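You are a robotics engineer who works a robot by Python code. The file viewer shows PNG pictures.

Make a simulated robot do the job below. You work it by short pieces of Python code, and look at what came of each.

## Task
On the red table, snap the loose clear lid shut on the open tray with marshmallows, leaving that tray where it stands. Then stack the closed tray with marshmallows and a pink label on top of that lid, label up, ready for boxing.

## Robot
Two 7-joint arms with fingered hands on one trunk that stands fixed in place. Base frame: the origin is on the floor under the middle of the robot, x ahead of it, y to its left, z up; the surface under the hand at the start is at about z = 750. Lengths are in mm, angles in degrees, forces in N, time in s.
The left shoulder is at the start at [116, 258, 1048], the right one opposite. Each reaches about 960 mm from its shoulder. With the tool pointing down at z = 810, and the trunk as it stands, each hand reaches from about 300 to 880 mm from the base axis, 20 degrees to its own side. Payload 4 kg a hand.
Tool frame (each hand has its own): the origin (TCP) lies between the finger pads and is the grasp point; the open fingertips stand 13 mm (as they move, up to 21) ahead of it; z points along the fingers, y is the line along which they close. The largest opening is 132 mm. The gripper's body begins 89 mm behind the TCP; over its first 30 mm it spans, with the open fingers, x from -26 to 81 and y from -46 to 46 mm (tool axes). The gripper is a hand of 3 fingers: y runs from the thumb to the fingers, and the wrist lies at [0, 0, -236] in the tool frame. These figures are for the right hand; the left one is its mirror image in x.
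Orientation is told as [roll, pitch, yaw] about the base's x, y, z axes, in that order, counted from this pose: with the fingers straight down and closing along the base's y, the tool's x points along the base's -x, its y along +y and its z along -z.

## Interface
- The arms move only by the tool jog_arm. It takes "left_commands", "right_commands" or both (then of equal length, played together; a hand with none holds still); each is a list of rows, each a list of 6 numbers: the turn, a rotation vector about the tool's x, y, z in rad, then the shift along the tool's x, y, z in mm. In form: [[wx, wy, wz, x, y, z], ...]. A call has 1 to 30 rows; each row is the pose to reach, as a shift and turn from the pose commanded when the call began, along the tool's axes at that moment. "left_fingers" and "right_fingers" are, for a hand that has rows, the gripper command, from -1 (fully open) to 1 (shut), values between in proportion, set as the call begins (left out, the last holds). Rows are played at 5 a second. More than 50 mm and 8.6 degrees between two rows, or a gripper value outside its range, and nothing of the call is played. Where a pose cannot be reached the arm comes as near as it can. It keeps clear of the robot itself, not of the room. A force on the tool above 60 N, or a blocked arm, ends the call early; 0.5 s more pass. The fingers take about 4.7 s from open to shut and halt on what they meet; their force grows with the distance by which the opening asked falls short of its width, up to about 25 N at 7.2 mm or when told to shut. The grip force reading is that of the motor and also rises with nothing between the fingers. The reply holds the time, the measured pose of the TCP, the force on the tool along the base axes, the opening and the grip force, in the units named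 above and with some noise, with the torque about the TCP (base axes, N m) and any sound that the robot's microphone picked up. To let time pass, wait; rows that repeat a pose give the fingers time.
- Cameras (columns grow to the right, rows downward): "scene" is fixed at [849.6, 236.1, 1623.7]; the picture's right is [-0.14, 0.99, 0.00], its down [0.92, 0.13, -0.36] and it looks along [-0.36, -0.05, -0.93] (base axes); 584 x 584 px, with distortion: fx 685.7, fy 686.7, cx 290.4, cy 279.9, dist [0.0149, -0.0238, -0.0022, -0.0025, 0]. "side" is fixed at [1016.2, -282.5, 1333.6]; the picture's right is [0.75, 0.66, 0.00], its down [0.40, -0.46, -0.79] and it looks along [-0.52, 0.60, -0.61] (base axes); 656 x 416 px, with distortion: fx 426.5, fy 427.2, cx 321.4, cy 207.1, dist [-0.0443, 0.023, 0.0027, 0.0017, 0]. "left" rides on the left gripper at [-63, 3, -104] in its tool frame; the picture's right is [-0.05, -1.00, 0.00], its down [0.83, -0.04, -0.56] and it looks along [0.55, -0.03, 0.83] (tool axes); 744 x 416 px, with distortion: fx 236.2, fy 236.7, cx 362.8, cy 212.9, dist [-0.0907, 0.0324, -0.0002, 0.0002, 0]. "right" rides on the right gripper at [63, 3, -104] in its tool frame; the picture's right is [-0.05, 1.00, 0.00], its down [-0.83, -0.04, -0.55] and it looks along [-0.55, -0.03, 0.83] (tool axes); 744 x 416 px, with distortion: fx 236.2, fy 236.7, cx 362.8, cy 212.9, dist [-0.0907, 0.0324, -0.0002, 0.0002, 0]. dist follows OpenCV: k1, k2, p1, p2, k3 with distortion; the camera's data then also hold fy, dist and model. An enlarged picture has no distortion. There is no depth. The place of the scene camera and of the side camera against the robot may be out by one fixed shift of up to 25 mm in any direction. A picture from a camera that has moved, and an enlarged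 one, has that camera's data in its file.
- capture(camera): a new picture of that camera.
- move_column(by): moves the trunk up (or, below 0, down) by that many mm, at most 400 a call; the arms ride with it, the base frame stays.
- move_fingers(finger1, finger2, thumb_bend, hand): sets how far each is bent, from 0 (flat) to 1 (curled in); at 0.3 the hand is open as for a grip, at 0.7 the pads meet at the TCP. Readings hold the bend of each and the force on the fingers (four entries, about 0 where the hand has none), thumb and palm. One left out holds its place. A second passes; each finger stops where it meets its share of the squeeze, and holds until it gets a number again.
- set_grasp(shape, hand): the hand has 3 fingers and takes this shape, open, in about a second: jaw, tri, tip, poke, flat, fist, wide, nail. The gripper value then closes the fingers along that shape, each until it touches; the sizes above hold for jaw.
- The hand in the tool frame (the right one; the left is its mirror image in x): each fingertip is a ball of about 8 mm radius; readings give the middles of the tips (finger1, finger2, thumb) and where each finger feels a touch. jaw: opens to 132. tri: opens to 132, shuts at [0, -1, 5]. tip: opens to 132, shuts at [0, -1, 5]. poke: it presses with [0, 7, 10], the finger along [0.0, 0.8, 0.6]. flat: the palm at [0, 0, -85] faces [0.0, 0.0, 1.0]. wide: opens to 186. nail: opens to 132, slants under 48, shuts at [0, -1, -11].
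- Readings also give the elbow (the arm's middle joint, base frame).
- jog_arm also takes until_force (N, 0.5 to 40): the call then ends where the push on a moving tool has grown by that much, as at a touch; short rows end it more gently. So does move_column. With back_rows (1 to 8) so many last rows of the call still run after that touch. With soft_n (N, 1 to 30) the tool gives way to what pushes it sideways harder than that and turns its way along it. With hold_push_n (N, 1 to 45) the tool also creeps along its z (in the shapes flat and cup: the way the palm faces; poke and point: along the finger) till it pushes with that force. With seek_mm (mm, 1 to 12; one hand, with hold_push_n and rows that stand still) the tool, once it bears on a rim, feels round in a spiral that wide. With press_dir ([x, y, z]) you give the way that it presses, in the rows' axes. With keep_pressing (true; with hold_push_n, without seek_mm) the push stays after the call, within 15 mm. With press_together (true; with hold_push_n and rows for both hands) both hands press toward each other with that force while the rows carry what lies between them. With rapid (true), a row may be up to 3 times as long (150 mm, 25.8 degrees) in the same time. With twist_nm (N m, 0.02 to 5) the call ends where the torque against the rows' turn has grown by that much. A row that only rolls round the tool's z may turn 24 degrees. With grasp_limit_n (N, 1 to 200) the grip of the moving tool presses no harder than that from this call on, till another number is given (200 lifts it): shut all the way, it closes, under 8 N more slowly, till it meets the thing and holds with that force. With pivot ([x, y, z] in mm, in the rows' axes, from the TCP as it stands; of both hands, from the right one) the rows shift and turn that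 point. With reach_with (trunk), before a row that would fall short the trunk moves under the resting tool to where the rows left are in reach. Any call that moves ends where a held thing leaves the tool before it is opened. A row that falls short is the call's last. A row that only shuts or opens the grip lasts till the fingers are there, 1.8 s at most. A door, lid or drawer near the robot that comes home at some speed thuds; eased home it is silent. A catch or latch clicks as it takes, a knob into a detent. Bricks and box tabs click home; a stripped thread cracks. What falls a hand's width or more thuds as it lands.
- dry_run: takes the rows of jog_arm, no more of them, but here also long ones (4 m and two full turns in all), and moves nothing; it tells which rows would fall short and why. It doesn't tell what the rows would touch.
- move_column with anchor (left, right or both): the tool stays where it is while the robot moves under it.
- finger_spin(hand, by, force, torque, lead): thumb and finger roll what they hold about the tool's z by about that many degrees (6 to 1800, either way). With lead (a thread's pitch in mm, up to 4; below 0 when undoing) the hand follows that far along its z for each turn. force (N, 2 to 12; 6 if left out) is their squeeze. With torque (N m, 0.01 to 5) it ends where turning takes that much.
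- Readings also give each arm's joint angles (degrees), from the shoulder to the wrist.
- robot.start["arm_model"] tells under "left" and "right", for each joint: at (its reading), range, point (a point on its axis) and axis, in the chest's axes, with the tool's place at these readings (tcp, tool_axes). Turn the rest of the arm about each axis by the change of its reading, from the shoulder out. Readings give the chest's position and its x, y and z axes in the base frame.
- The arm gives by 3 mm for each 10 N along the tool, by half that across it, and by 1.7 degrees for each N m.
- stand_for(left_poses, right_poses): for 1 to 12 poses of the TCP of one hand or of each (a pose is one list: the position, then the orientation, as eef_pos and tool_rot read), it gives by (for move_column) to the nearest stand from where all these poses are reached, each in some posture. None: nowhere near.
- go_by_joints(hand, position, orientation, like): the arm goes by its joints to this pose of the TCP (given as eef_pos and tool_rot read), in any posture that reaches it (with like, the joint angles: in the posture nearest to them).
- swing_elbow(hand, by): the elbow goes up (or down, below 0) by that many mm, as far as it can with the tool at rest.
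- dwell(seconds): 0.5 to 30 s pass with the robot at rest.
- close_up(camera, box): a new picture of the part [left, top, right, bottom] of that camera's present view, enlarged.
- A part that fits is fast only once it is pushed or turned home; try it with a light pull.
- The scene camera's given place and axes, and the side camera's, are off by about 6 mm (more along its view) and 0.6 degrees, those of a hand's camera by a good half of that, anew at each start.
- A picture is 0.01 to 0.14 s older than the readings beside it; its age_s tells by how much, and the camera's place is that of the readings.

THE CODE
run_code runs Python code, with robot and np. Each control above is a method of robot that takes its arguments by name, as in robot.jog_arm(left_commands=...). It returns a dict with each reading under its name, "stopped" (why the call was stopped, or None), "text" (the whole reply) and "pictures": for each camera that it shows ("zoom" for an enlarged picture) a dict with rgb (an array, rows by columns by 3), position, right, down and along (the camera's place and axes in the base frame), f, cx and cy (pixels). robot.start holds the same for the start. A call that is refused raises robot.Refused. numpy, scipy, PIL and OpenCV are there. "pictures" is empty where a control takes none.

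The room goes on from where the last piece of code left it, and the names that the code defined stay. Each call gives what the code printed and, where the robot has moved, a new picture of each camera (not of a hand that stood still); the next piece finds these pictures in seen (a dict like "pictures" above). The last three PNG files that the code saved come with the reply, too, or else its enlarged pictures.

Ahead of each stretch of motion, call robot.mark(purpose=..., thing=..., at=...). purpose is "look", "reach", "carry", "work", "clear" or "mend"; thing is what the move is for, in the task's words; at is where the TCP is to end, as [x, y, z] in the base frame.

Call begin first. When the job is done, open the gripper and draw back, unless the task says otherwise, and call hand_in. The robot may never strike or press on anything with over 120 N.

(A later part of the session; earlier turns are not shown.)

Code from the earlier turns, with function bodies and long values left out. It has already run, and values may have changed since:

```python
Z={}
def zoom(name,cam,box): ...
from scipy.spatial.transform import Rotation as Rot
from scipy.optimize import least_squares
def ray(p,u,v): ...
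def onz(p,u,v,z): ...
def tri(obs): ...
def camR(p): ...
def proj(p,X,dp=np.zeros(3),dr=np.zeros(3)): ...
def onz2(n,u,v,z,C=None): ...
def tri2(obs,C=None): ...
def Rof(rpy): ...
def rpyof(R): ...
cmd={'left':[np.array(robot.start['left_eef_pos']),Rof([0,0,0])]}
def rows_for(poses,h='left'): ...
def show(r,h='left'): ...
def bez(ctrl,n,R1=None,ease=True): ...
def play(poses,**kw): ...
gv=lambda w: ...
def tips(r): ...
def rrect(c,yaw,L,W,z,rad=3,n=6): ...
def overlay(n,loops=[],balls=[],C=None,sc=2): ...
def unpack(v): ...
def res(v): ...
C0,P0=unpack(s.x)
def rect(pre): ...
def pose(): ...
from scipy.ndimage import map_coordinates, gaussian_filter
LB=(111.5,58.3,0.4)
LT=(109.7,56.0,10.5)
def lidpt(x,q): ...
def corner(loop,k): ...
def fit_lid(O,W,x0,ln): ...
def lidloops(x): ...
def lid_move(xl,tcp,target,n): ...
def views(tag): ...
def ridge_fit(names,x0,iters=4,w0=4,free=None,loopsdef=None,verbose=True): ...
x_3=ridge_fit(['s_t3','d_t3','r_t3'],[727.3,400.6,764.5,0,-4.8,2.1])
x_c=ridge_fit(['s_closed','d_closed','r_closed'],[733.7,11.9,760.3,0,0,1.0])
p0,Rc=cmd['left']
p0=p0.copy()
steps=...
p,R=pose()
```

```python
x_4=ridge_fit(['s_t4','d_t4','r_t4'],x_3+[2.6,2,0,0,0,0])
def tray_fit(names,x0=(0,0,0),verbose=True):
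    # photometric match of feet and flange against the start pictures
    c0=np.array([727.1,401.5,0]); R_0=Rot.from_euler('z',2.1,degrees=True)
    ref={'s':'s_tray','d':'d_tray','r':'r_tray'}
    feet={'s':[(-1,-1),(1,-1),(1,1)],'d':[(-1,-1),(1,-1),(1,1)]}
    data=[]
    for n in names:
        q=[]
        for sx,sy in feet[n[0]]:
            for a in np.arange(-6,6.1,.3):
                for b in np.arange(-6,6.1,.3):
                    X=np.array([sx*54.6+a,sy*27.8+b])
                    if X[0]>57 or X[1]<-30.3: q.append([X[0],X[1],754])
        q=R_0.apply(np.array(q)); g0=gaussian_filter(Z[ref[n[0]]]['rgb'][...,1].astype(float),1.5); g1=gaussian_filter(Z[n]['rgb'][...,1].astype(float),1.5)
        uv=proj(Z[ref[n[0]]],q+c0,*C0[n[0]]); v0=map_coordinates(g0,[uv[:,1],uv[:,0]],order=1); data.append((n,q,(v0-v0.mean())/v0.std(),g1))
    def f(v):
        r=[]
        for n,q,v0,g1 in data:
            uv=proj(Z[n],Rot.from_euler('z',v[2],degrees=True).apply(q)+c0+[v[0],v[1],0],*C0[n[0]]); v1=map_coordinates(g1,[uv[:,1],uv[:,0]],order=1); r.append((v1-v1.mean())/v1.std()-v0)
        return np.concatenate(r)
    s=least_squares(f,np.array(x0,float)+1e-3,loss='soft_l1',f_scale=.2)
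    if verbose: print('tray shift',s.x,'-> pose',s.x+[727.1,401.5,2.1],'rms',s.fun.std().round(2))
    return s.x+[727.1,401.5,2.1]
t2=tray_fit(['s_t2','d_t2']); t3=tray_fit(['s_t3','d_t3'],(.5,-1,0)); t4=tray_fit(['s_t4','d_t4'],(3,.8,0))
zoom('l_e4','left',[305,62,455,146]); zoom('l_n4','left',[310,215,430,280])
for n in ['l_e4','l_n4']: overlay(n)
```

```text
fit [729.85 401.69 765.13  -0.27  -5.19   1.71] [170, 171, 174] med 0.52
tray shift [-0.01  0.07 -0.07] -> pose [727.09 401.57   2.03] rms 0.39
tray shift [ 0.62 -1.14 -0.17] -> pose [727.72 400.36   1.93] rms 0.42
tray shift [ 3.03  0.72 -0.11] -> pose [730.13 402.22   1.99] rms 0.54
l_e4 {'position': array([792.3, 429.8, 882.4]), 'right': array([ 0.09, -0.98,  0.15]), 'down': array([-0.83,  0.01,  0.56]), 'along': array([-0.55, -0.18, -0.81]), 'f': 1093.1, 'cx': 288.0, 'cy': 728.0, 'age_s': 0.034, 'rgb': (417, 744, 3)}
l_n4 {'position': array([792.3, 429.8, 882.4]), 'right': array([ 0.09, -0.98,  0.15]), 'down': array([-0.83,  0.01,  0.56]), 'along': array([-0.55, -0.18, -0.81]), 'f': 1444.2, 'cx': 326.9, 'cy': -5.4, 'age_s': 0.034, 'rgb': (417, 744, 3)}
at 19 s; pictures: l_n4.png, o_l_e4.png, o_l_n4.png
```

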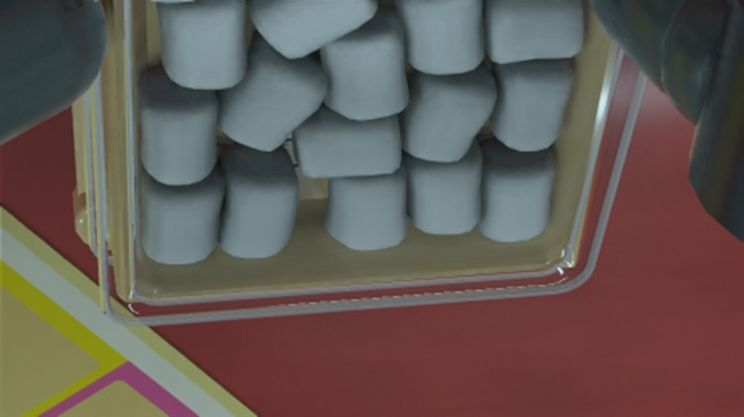

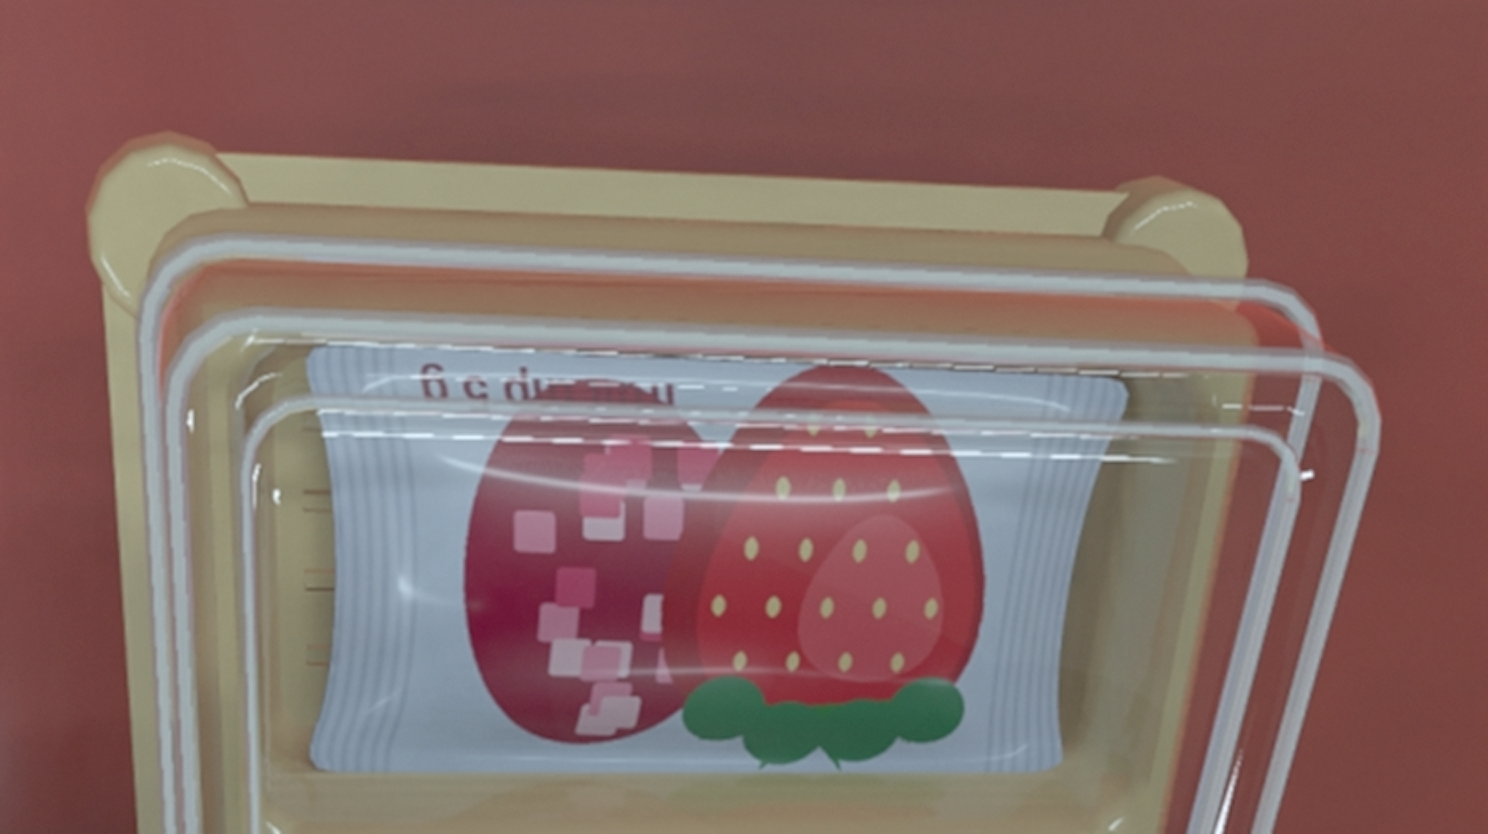

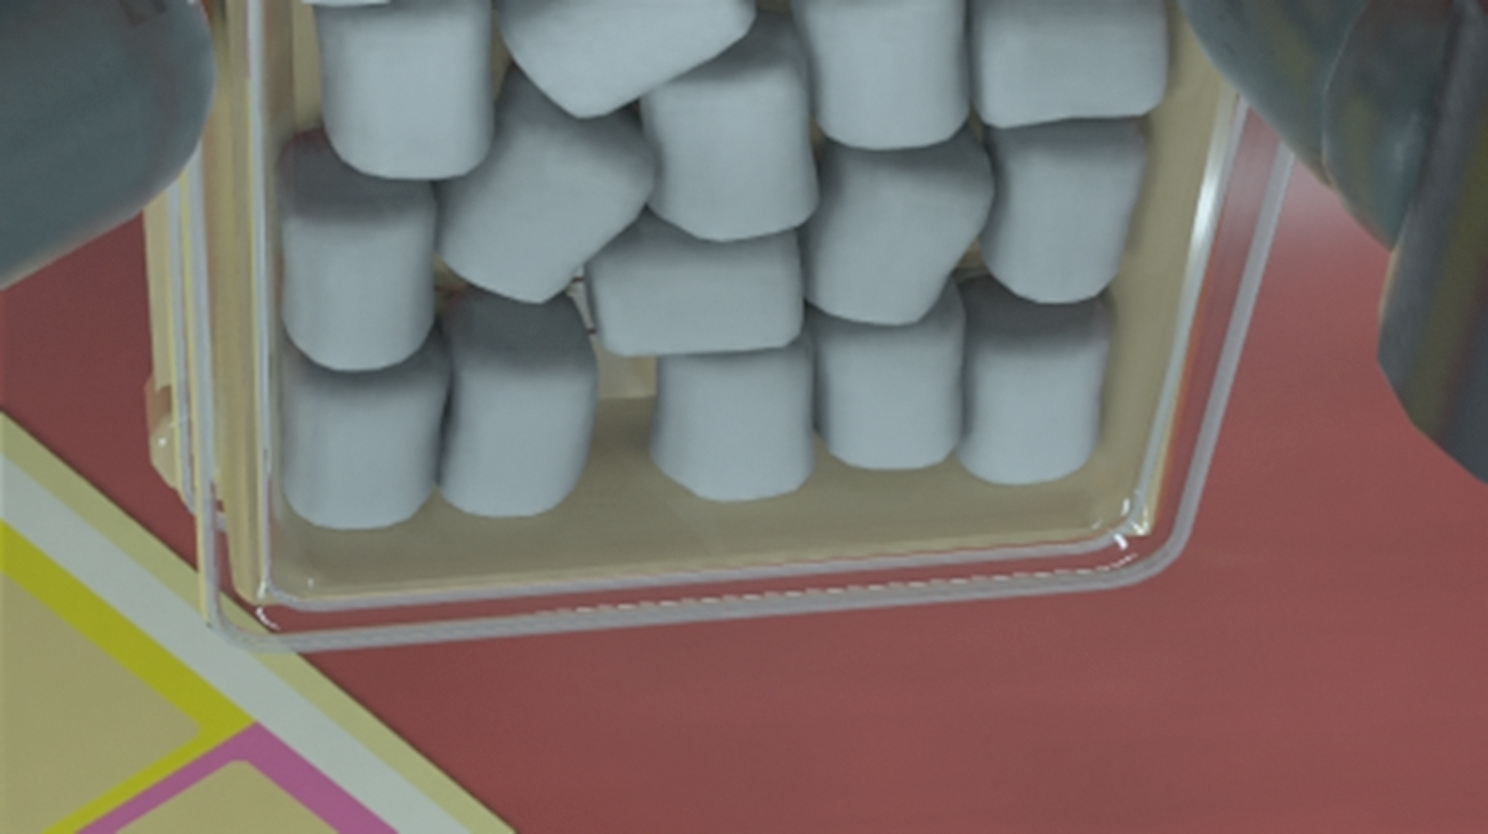

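```python
tcp=np.array([730.0,407.5,782.0])
path=lid_move(x_4,tcp,[730.6,402.0,768.9,0,-3.0,2.0],5)
print(path[-1][0]-cmd['left'][0],rpyof(path[-1][1]))
robot.mark(purpose='mend',thing='loose clear lid',at=[731.5,408,786])
r=play(path)
views('t5')
x_5=ridge_fit(['s_t5','d_t5','r_t5'],[730.6,402.0,768.6,0,-3.0,2.0],w0=6); t5=tray_fit(['s_t5','d_t5'],(3,.8,0))
zoom('l_e5','left',[305,62,455,146]); overlay('l_e5')
for n in ['d_t5','s_t5']: overlay(n,lidloops(x_5))
```

```text
[1.36 0.25 3.78] [-8.44  2.5   2.39]
t 20.1 stopped: None
   left_eef_pos: [732.1, 408.4, 786.2]
   left_tool_rot: [-8.7, 2.5, 2.5]
   left_force: [0.1, 0.3, 0.6]
   left_torque: [-0.02, -0.02, -0.02]
   left_grip_width: 43.1
   left_grasp_force: 8.1
   left_shape: jaw
   left_bend: [0.58, 0.58, 0.57]
   left_finger forces: [3.7, 3.2, 0.0, 0.0, 7.4, 0.1]
   left_fingertips: [[-12.4, 27.9, 5.1], [11.8, 28.4, 5.2], [-0.8, -32.0, 3.7]]
   left_touch: [[-10.7, 21.9, 6.8], [12.5, 22.6, 6.2], [-2.3, -34.3, 13.7]]
   left_joint angles: [-49.2, 139.2, 33.3, 54.3, -40.6, 71.8, -93.0]
   left_elbow: [375.0, 467.4, 1128.1]
   left joints allow a turn about the tool's z of: [80.0, -270.0]
   chest position: [82.8, 1.9, 1061.1]
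fit [730.78 402.59 768.36   0.02  -1.82   2.07] [175, 195, 191] med 0.5
tray shift [4.11 1.38 0.15] -> pose [731.21 402.88   2.25] rms 0.54
l_e5 {'position': array([797.8, 429.9, 882.5]), 'right': array([ 0.1 , -0.98,  0.15]), 'down': array([-0.81,  0.01,  0.59]), 'along': array([-0.58, -0.18, -0.79]), 'f': 1093.1, 'cx': 288.0, 'cy': 728.0, 'age_s': 0.05, 'rgb': (417, 744, 3)}
at 20 s; pictures: scene, left, side, o_l_e5.png, o_d_t5.png, o_s_t5.png
```

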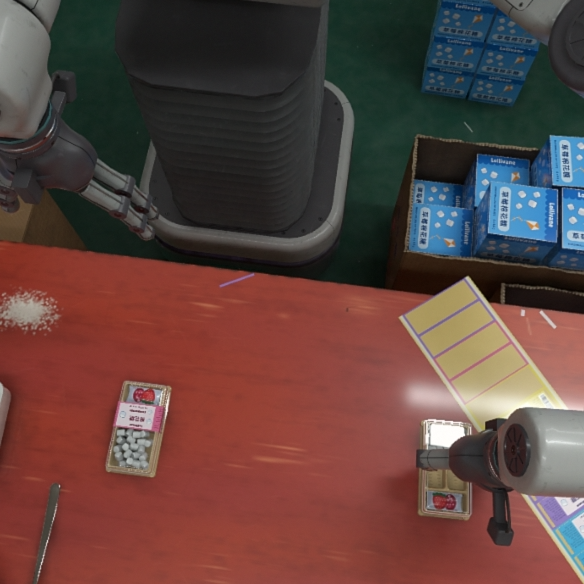

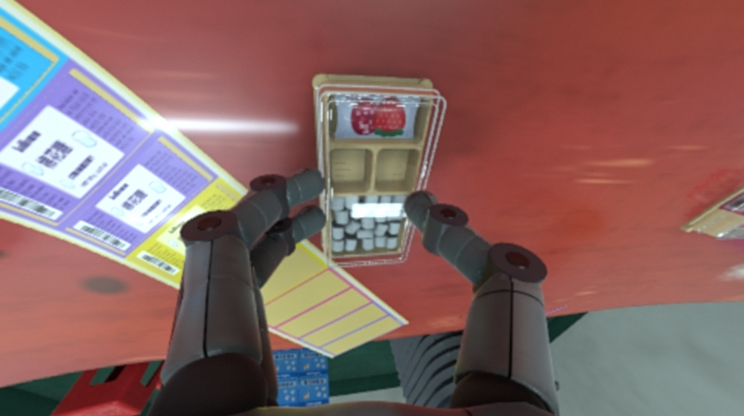

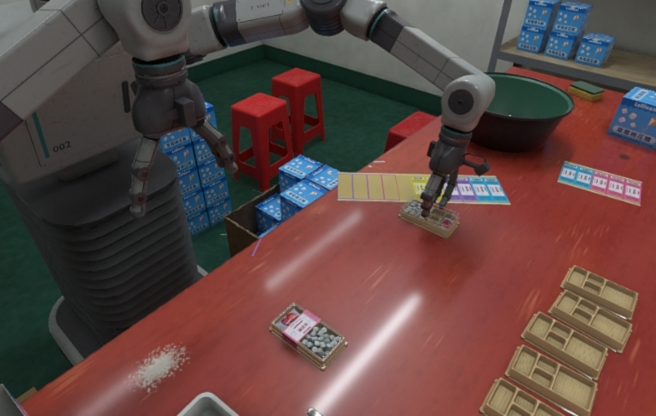

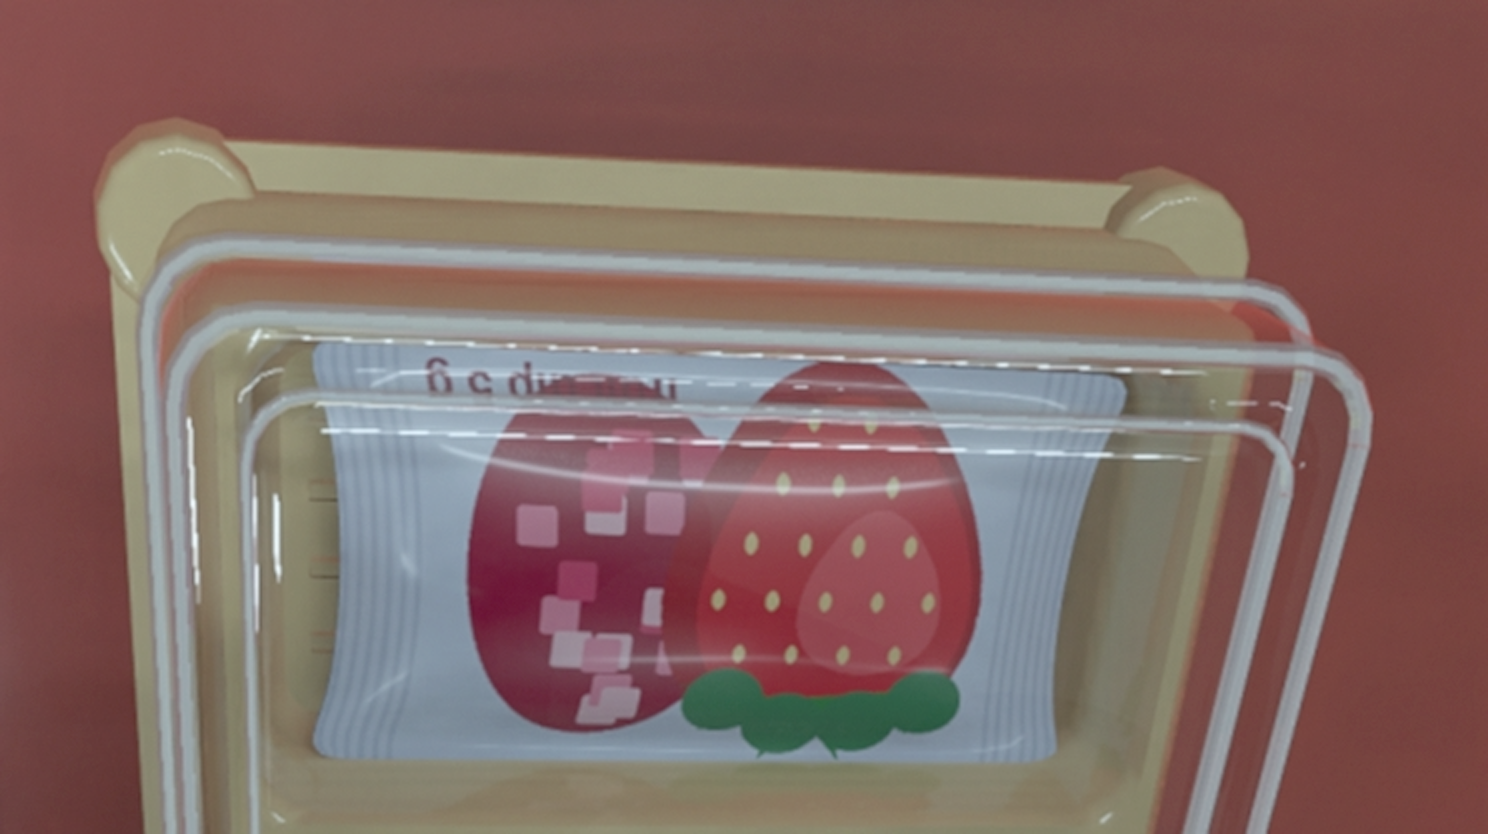

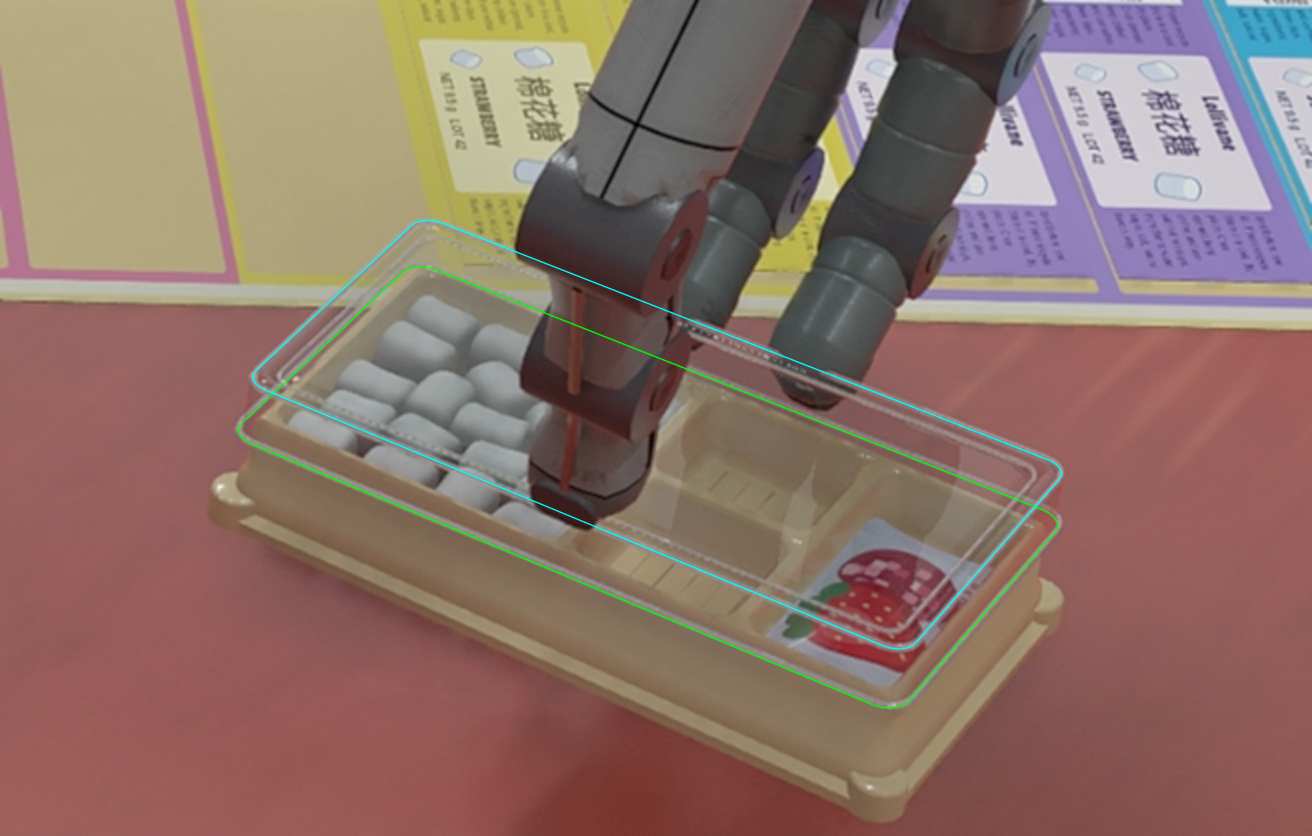

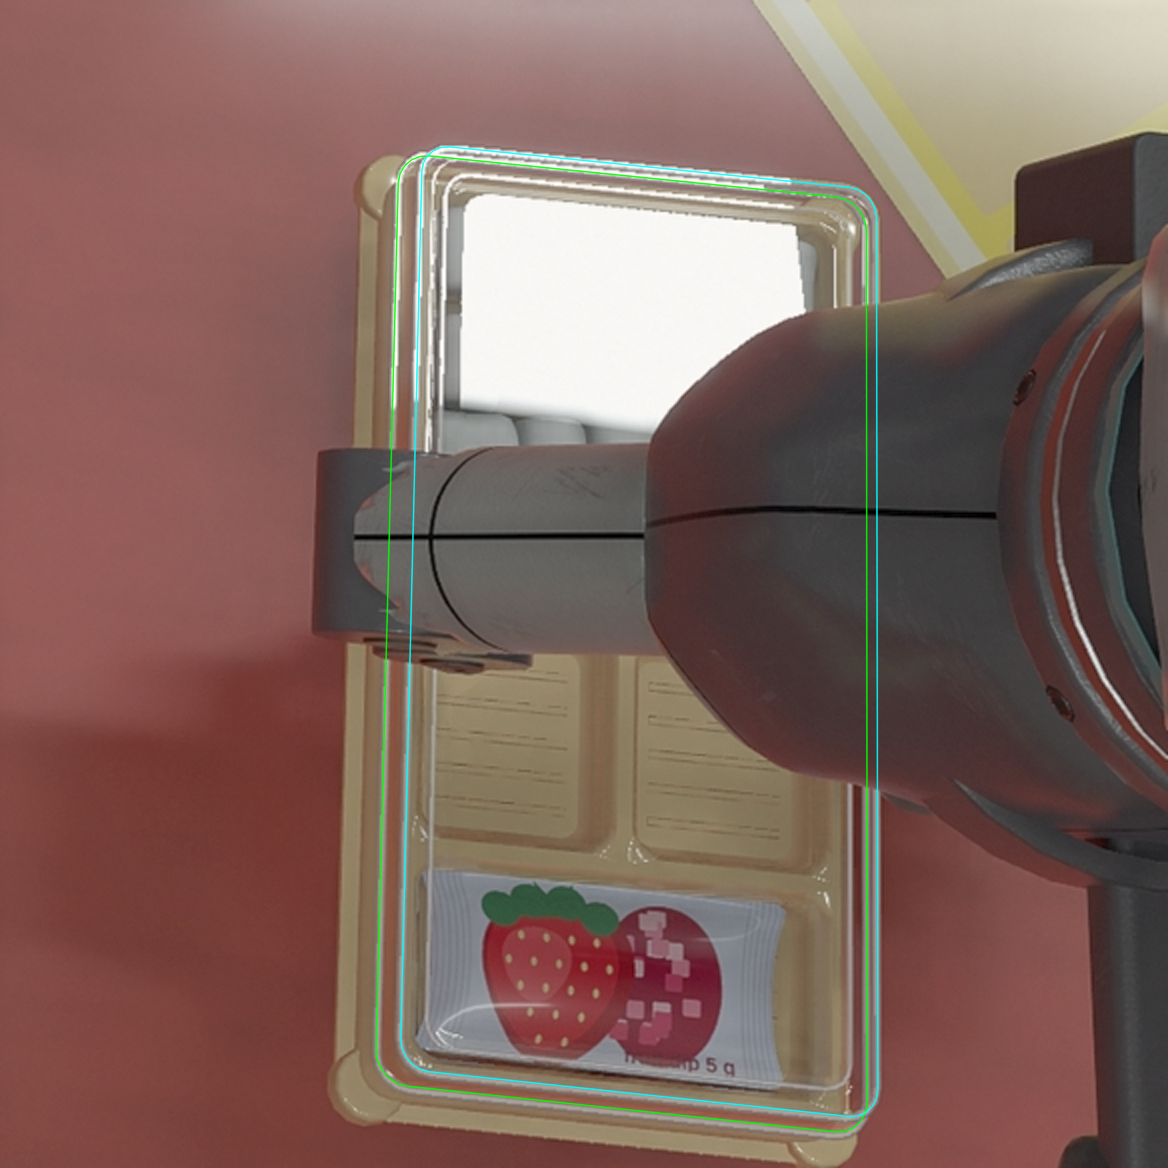

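```python
tcp=np.array([731.8,408.3,785.5])
base=[cmd['left'][0].copy(),cmd['left'][1].copy()]
path=lid_move(x_5,tcp,[730.6,402.6,770.4,0,-4.4,2.15],4)
pe,Re=path[-1]; path+= [(pe+[0.6,0.1,0],Re),(pe+[1.2,0.2,0],Re)]
print(path[-1][0]-cmd['left'][0],rpyof(path[-1][1]))
robot.mark(purpose='mend',thing='loose clear lid',at=[732,408.5,787.5])
r=play(path)
views('t6')
x_6=ridge_fit(['s_t6','d_t6','r_t6'],[731.8,402.8,770.2,0,-3.8,2.1],w0=7); t6=tray_fit(['s_t6','d_t6'],(4.3,1.4,0))
zoom('l_e6','left',[305,62,455,146]); overlay('l_e6')
for n in ['d_t6','s_t6']: overlay(n,lidloops(x_6))
```

```text
[0.24 0.19 2.08] [-8.47 -0.08  2.46]
t 21.8 stopped: None
   left_eef_pos: [731.5, 408.7, 788.1]
   left_tool_rot: [-8.5, 0.0, 2.3]
   left_force: [0.0, 0.2, 0.2]
   left_torque: [-0.03, 0.0, -0.02]
   left_grip_width: 43.1
   left_grasp_force: 8.2
   left_shape: jaw
   left_bend: [0.58, 0.58, 0.57]
   left_finger forces: [3.6, 3.3, 0.0, 0.0, 7.3, 0.1]
   left_fingertips: [[-12.4, 27.9, 5.1], [11.8, 28.4, 5.2], [-0.8, -32.0, 3.7]]
   left_touch: [[-11.1, 22.1, 6.8], [12.0, 22.4, 6.8], [-2.1, -34.2, 14.7]]
   left_joint angles: [-47.2, 137.5, 33.0, 58.0, -42.3, 68.6, -91.9]
   left_elbow: [366.1, 476.0, 1129.7]
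   left joints allow a turn about the tool's z of: [80.0, -270.0]
   chest position: [82.8, 2.0, 1061.1]
fit [730.93 402.18 770.32   0.14  -3.54   2.06] [169, 194, 194] med 0.51
tray shift [ 4.15  0.97 -0.11] -> pose [731.25 402.47   1.99] rms 0.55
l_e6 {'position': array([793.6, 428.8, 889.6]), 'right': array([ 0.09, -0.98,  0.15]), 'down': array([-0.83,  0.  ,  0.55]), 'along': array([-0.55, -0.18, -0.82]), 'f': 1093.1, 'cx': 288.0, 'cy': 728.0, 'age_s': 0.039, 'rgb': (417, 744, 3)}
at 22 s; pictures: scene, side, o_l_e6.png, o_d_t6.png, o_s_t6.png
```

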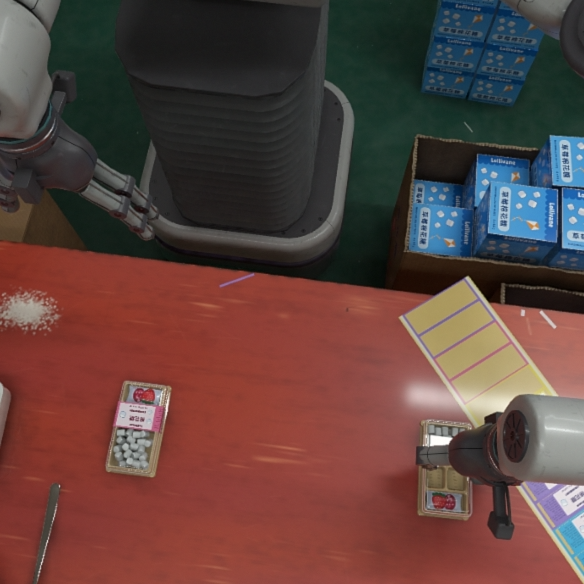

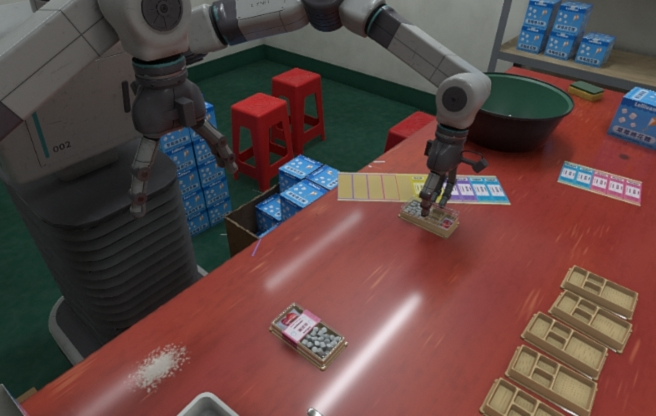

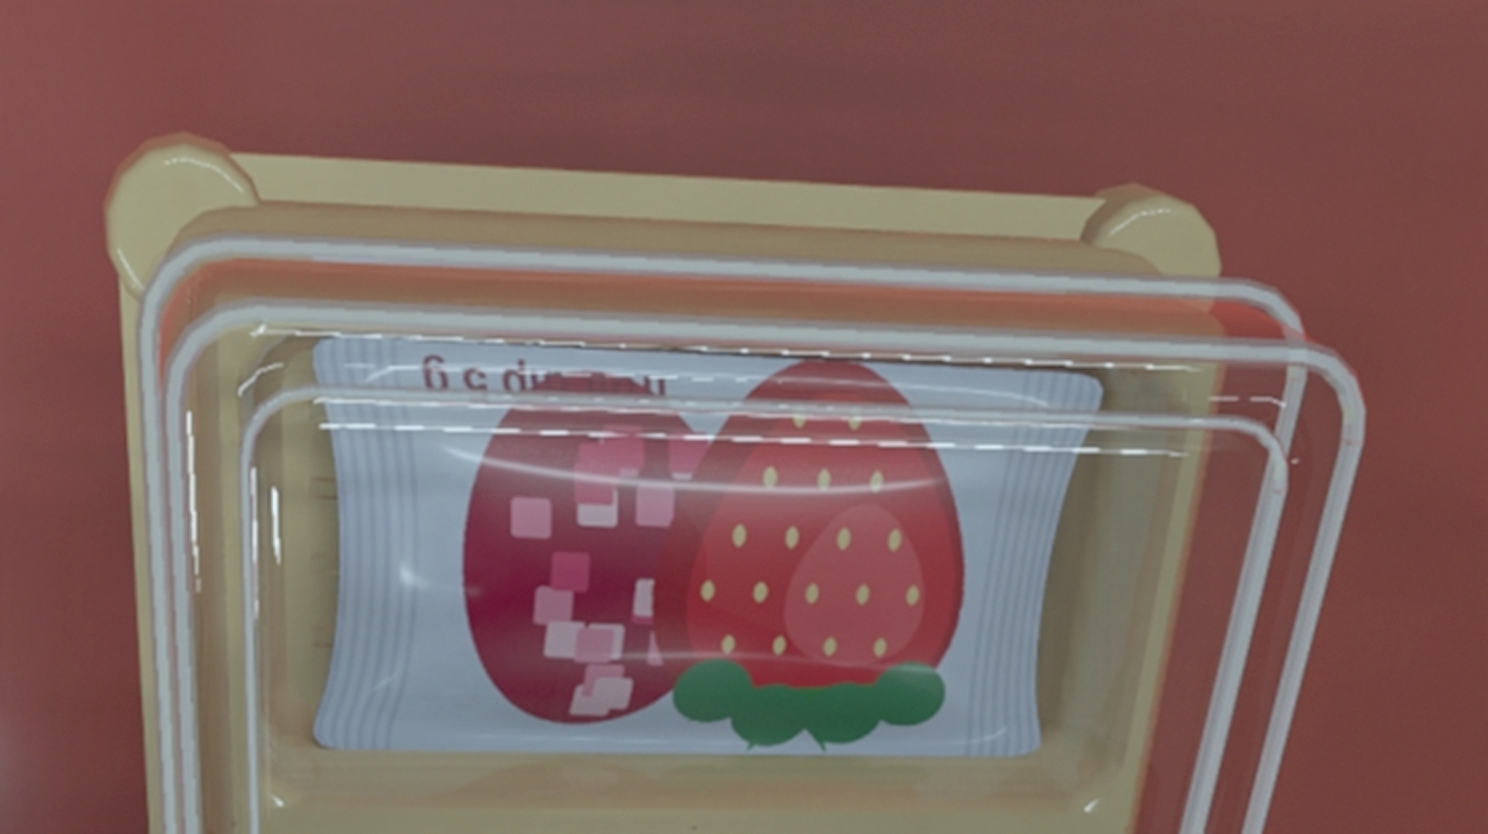

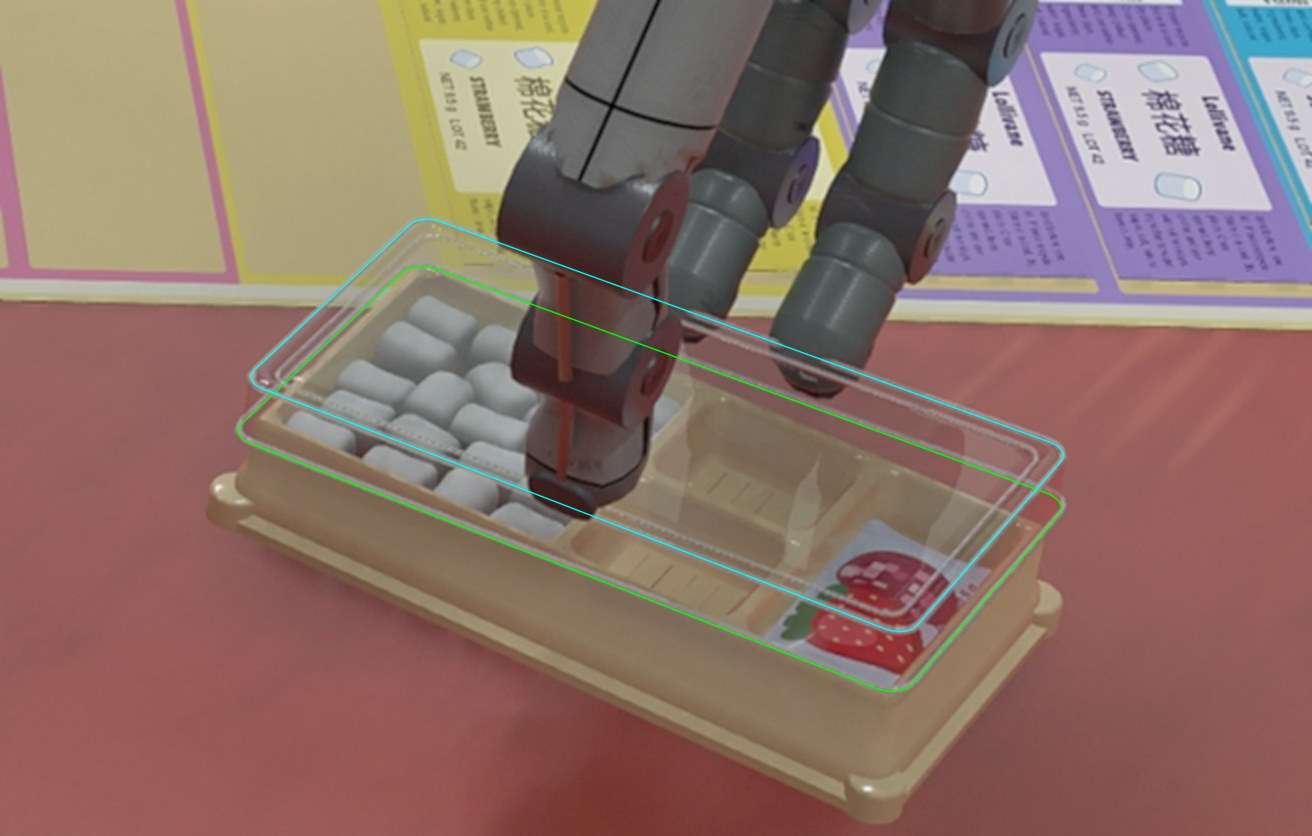

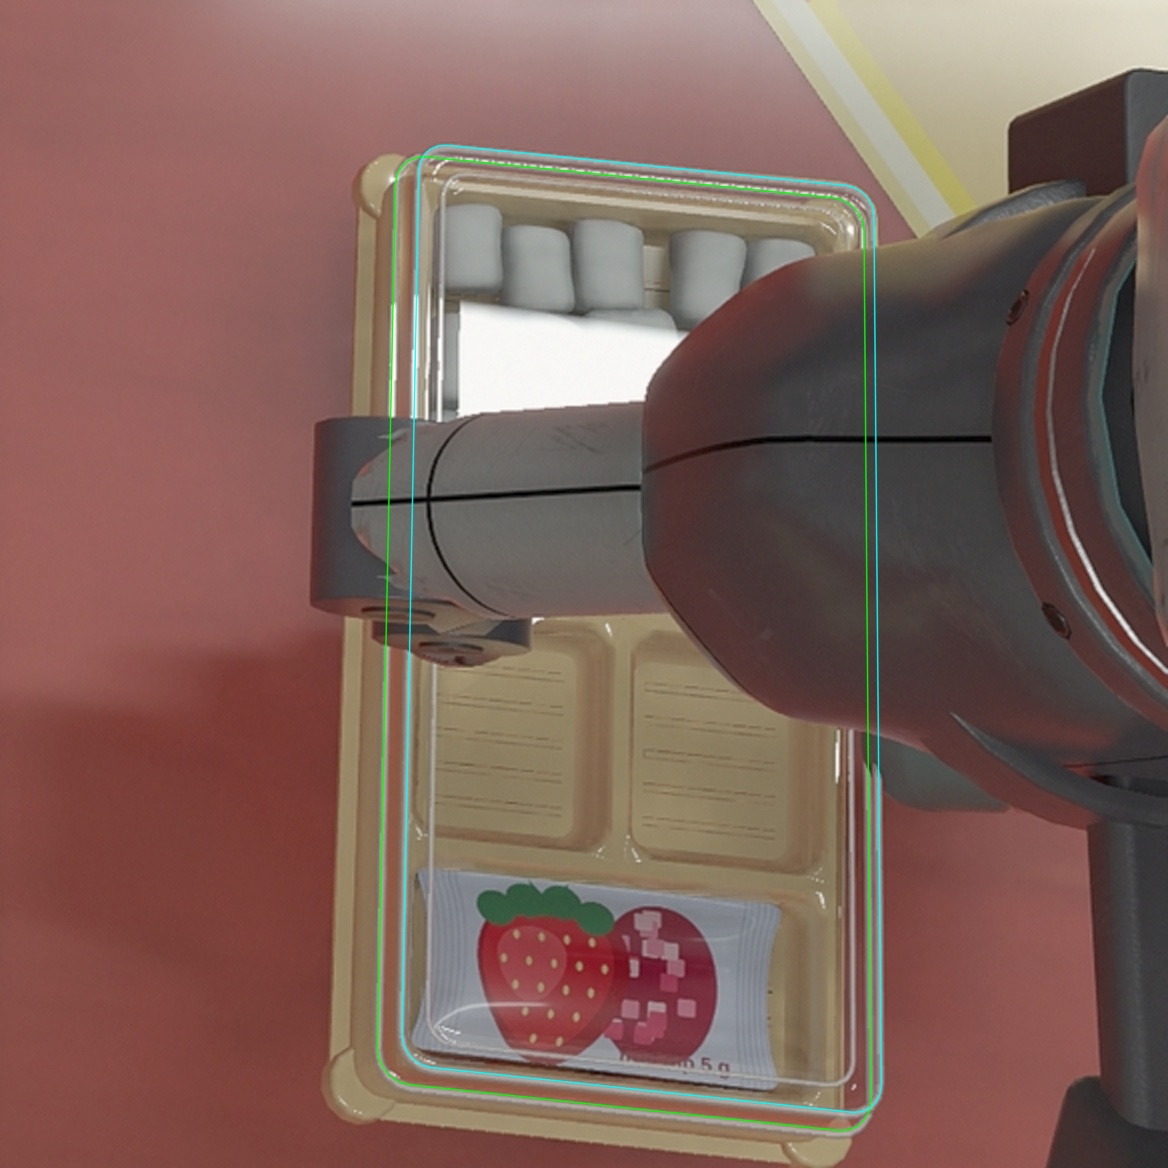

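```python
tcp=np.array([731.2,408.0,787.6])
path=lid_move(x_6,tcp,[731.05,402.1,766.7,0,0.0,2.03],6)
path=[(p+[a,0,0],R) for (p,R),a in zip(path,[0.6,0.9,1.0,1.0,1.0,1.0])]
print(path[-1][0]-cmd['left'][0],rpyof(path[-1][1]))
robot.mark(purpose='carry',thing='loose clear lid',at=[733,408.5,784])
r=play(path)
views('t7')
x_7=ridge_fit(['s_t7','d_t7','r_t7'],[732.6,402.5,766.7,0,0,2.1],w0=7); t7=tray_fit(['s_t7','d_t7'],(5.3,1.2,0))
for n in ['r_t7','d_t7','s_t7']: overlay(n,lidloops(x_7))
```

```text
[ 2.19 -0.   -3.69] [-8.58  3.46  2.42]
t 23.2 stopped: None
   left_eef_pos: [734.6, 408.4, 783.7]
   left_tool_rot: [-8.5, 3.3, 2.2]
   left_force: [-0.5, -0.3, -1.0]
   left_torque: [0.01, -0.04, 0.01]
   left_grip_width: 43.1
   left_grasp_force: 8.5
   left_shape: jaw
   left_bend: [0.58, 0.58, 0.57]
   left_finger forces: [3.5, 3.3, 0.0, 0.0, 7.4, 0.0]
   left_fingertips: [[-12.4, 27.9, 5.1], [11.8, 28.4, 5.2], [-0.8, -32.0, 3.7]]
   left_touch: [[-11.0, 21.9, 5.7], [11.5, 23.0, 5.8], [-1.5, -34.5, 14.3]]
   left_joint angles: [-50.3, 140.4, 33.3, 52.2, -39.7, 73.2, -93.8]
   left_elbow: [379.6, 462.8, 1123.6]
   left joints allow a turn about the tool's z of: [80.0, -270.0]
   chest position: [82.9, 2.0, 1061.1]
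fit [732.96 402.72 766.84   0.21  -0.22   1.87] [175, 193, 188] med 0.5
tray shift [ 5.32  1.34 -0.13] -> pose [732.42 402.84   1.97] rms 0.74
at 23 s; pictures: scene, left, side, o_r_t7.png, o_d_t7.png, o_s_t7.png
```

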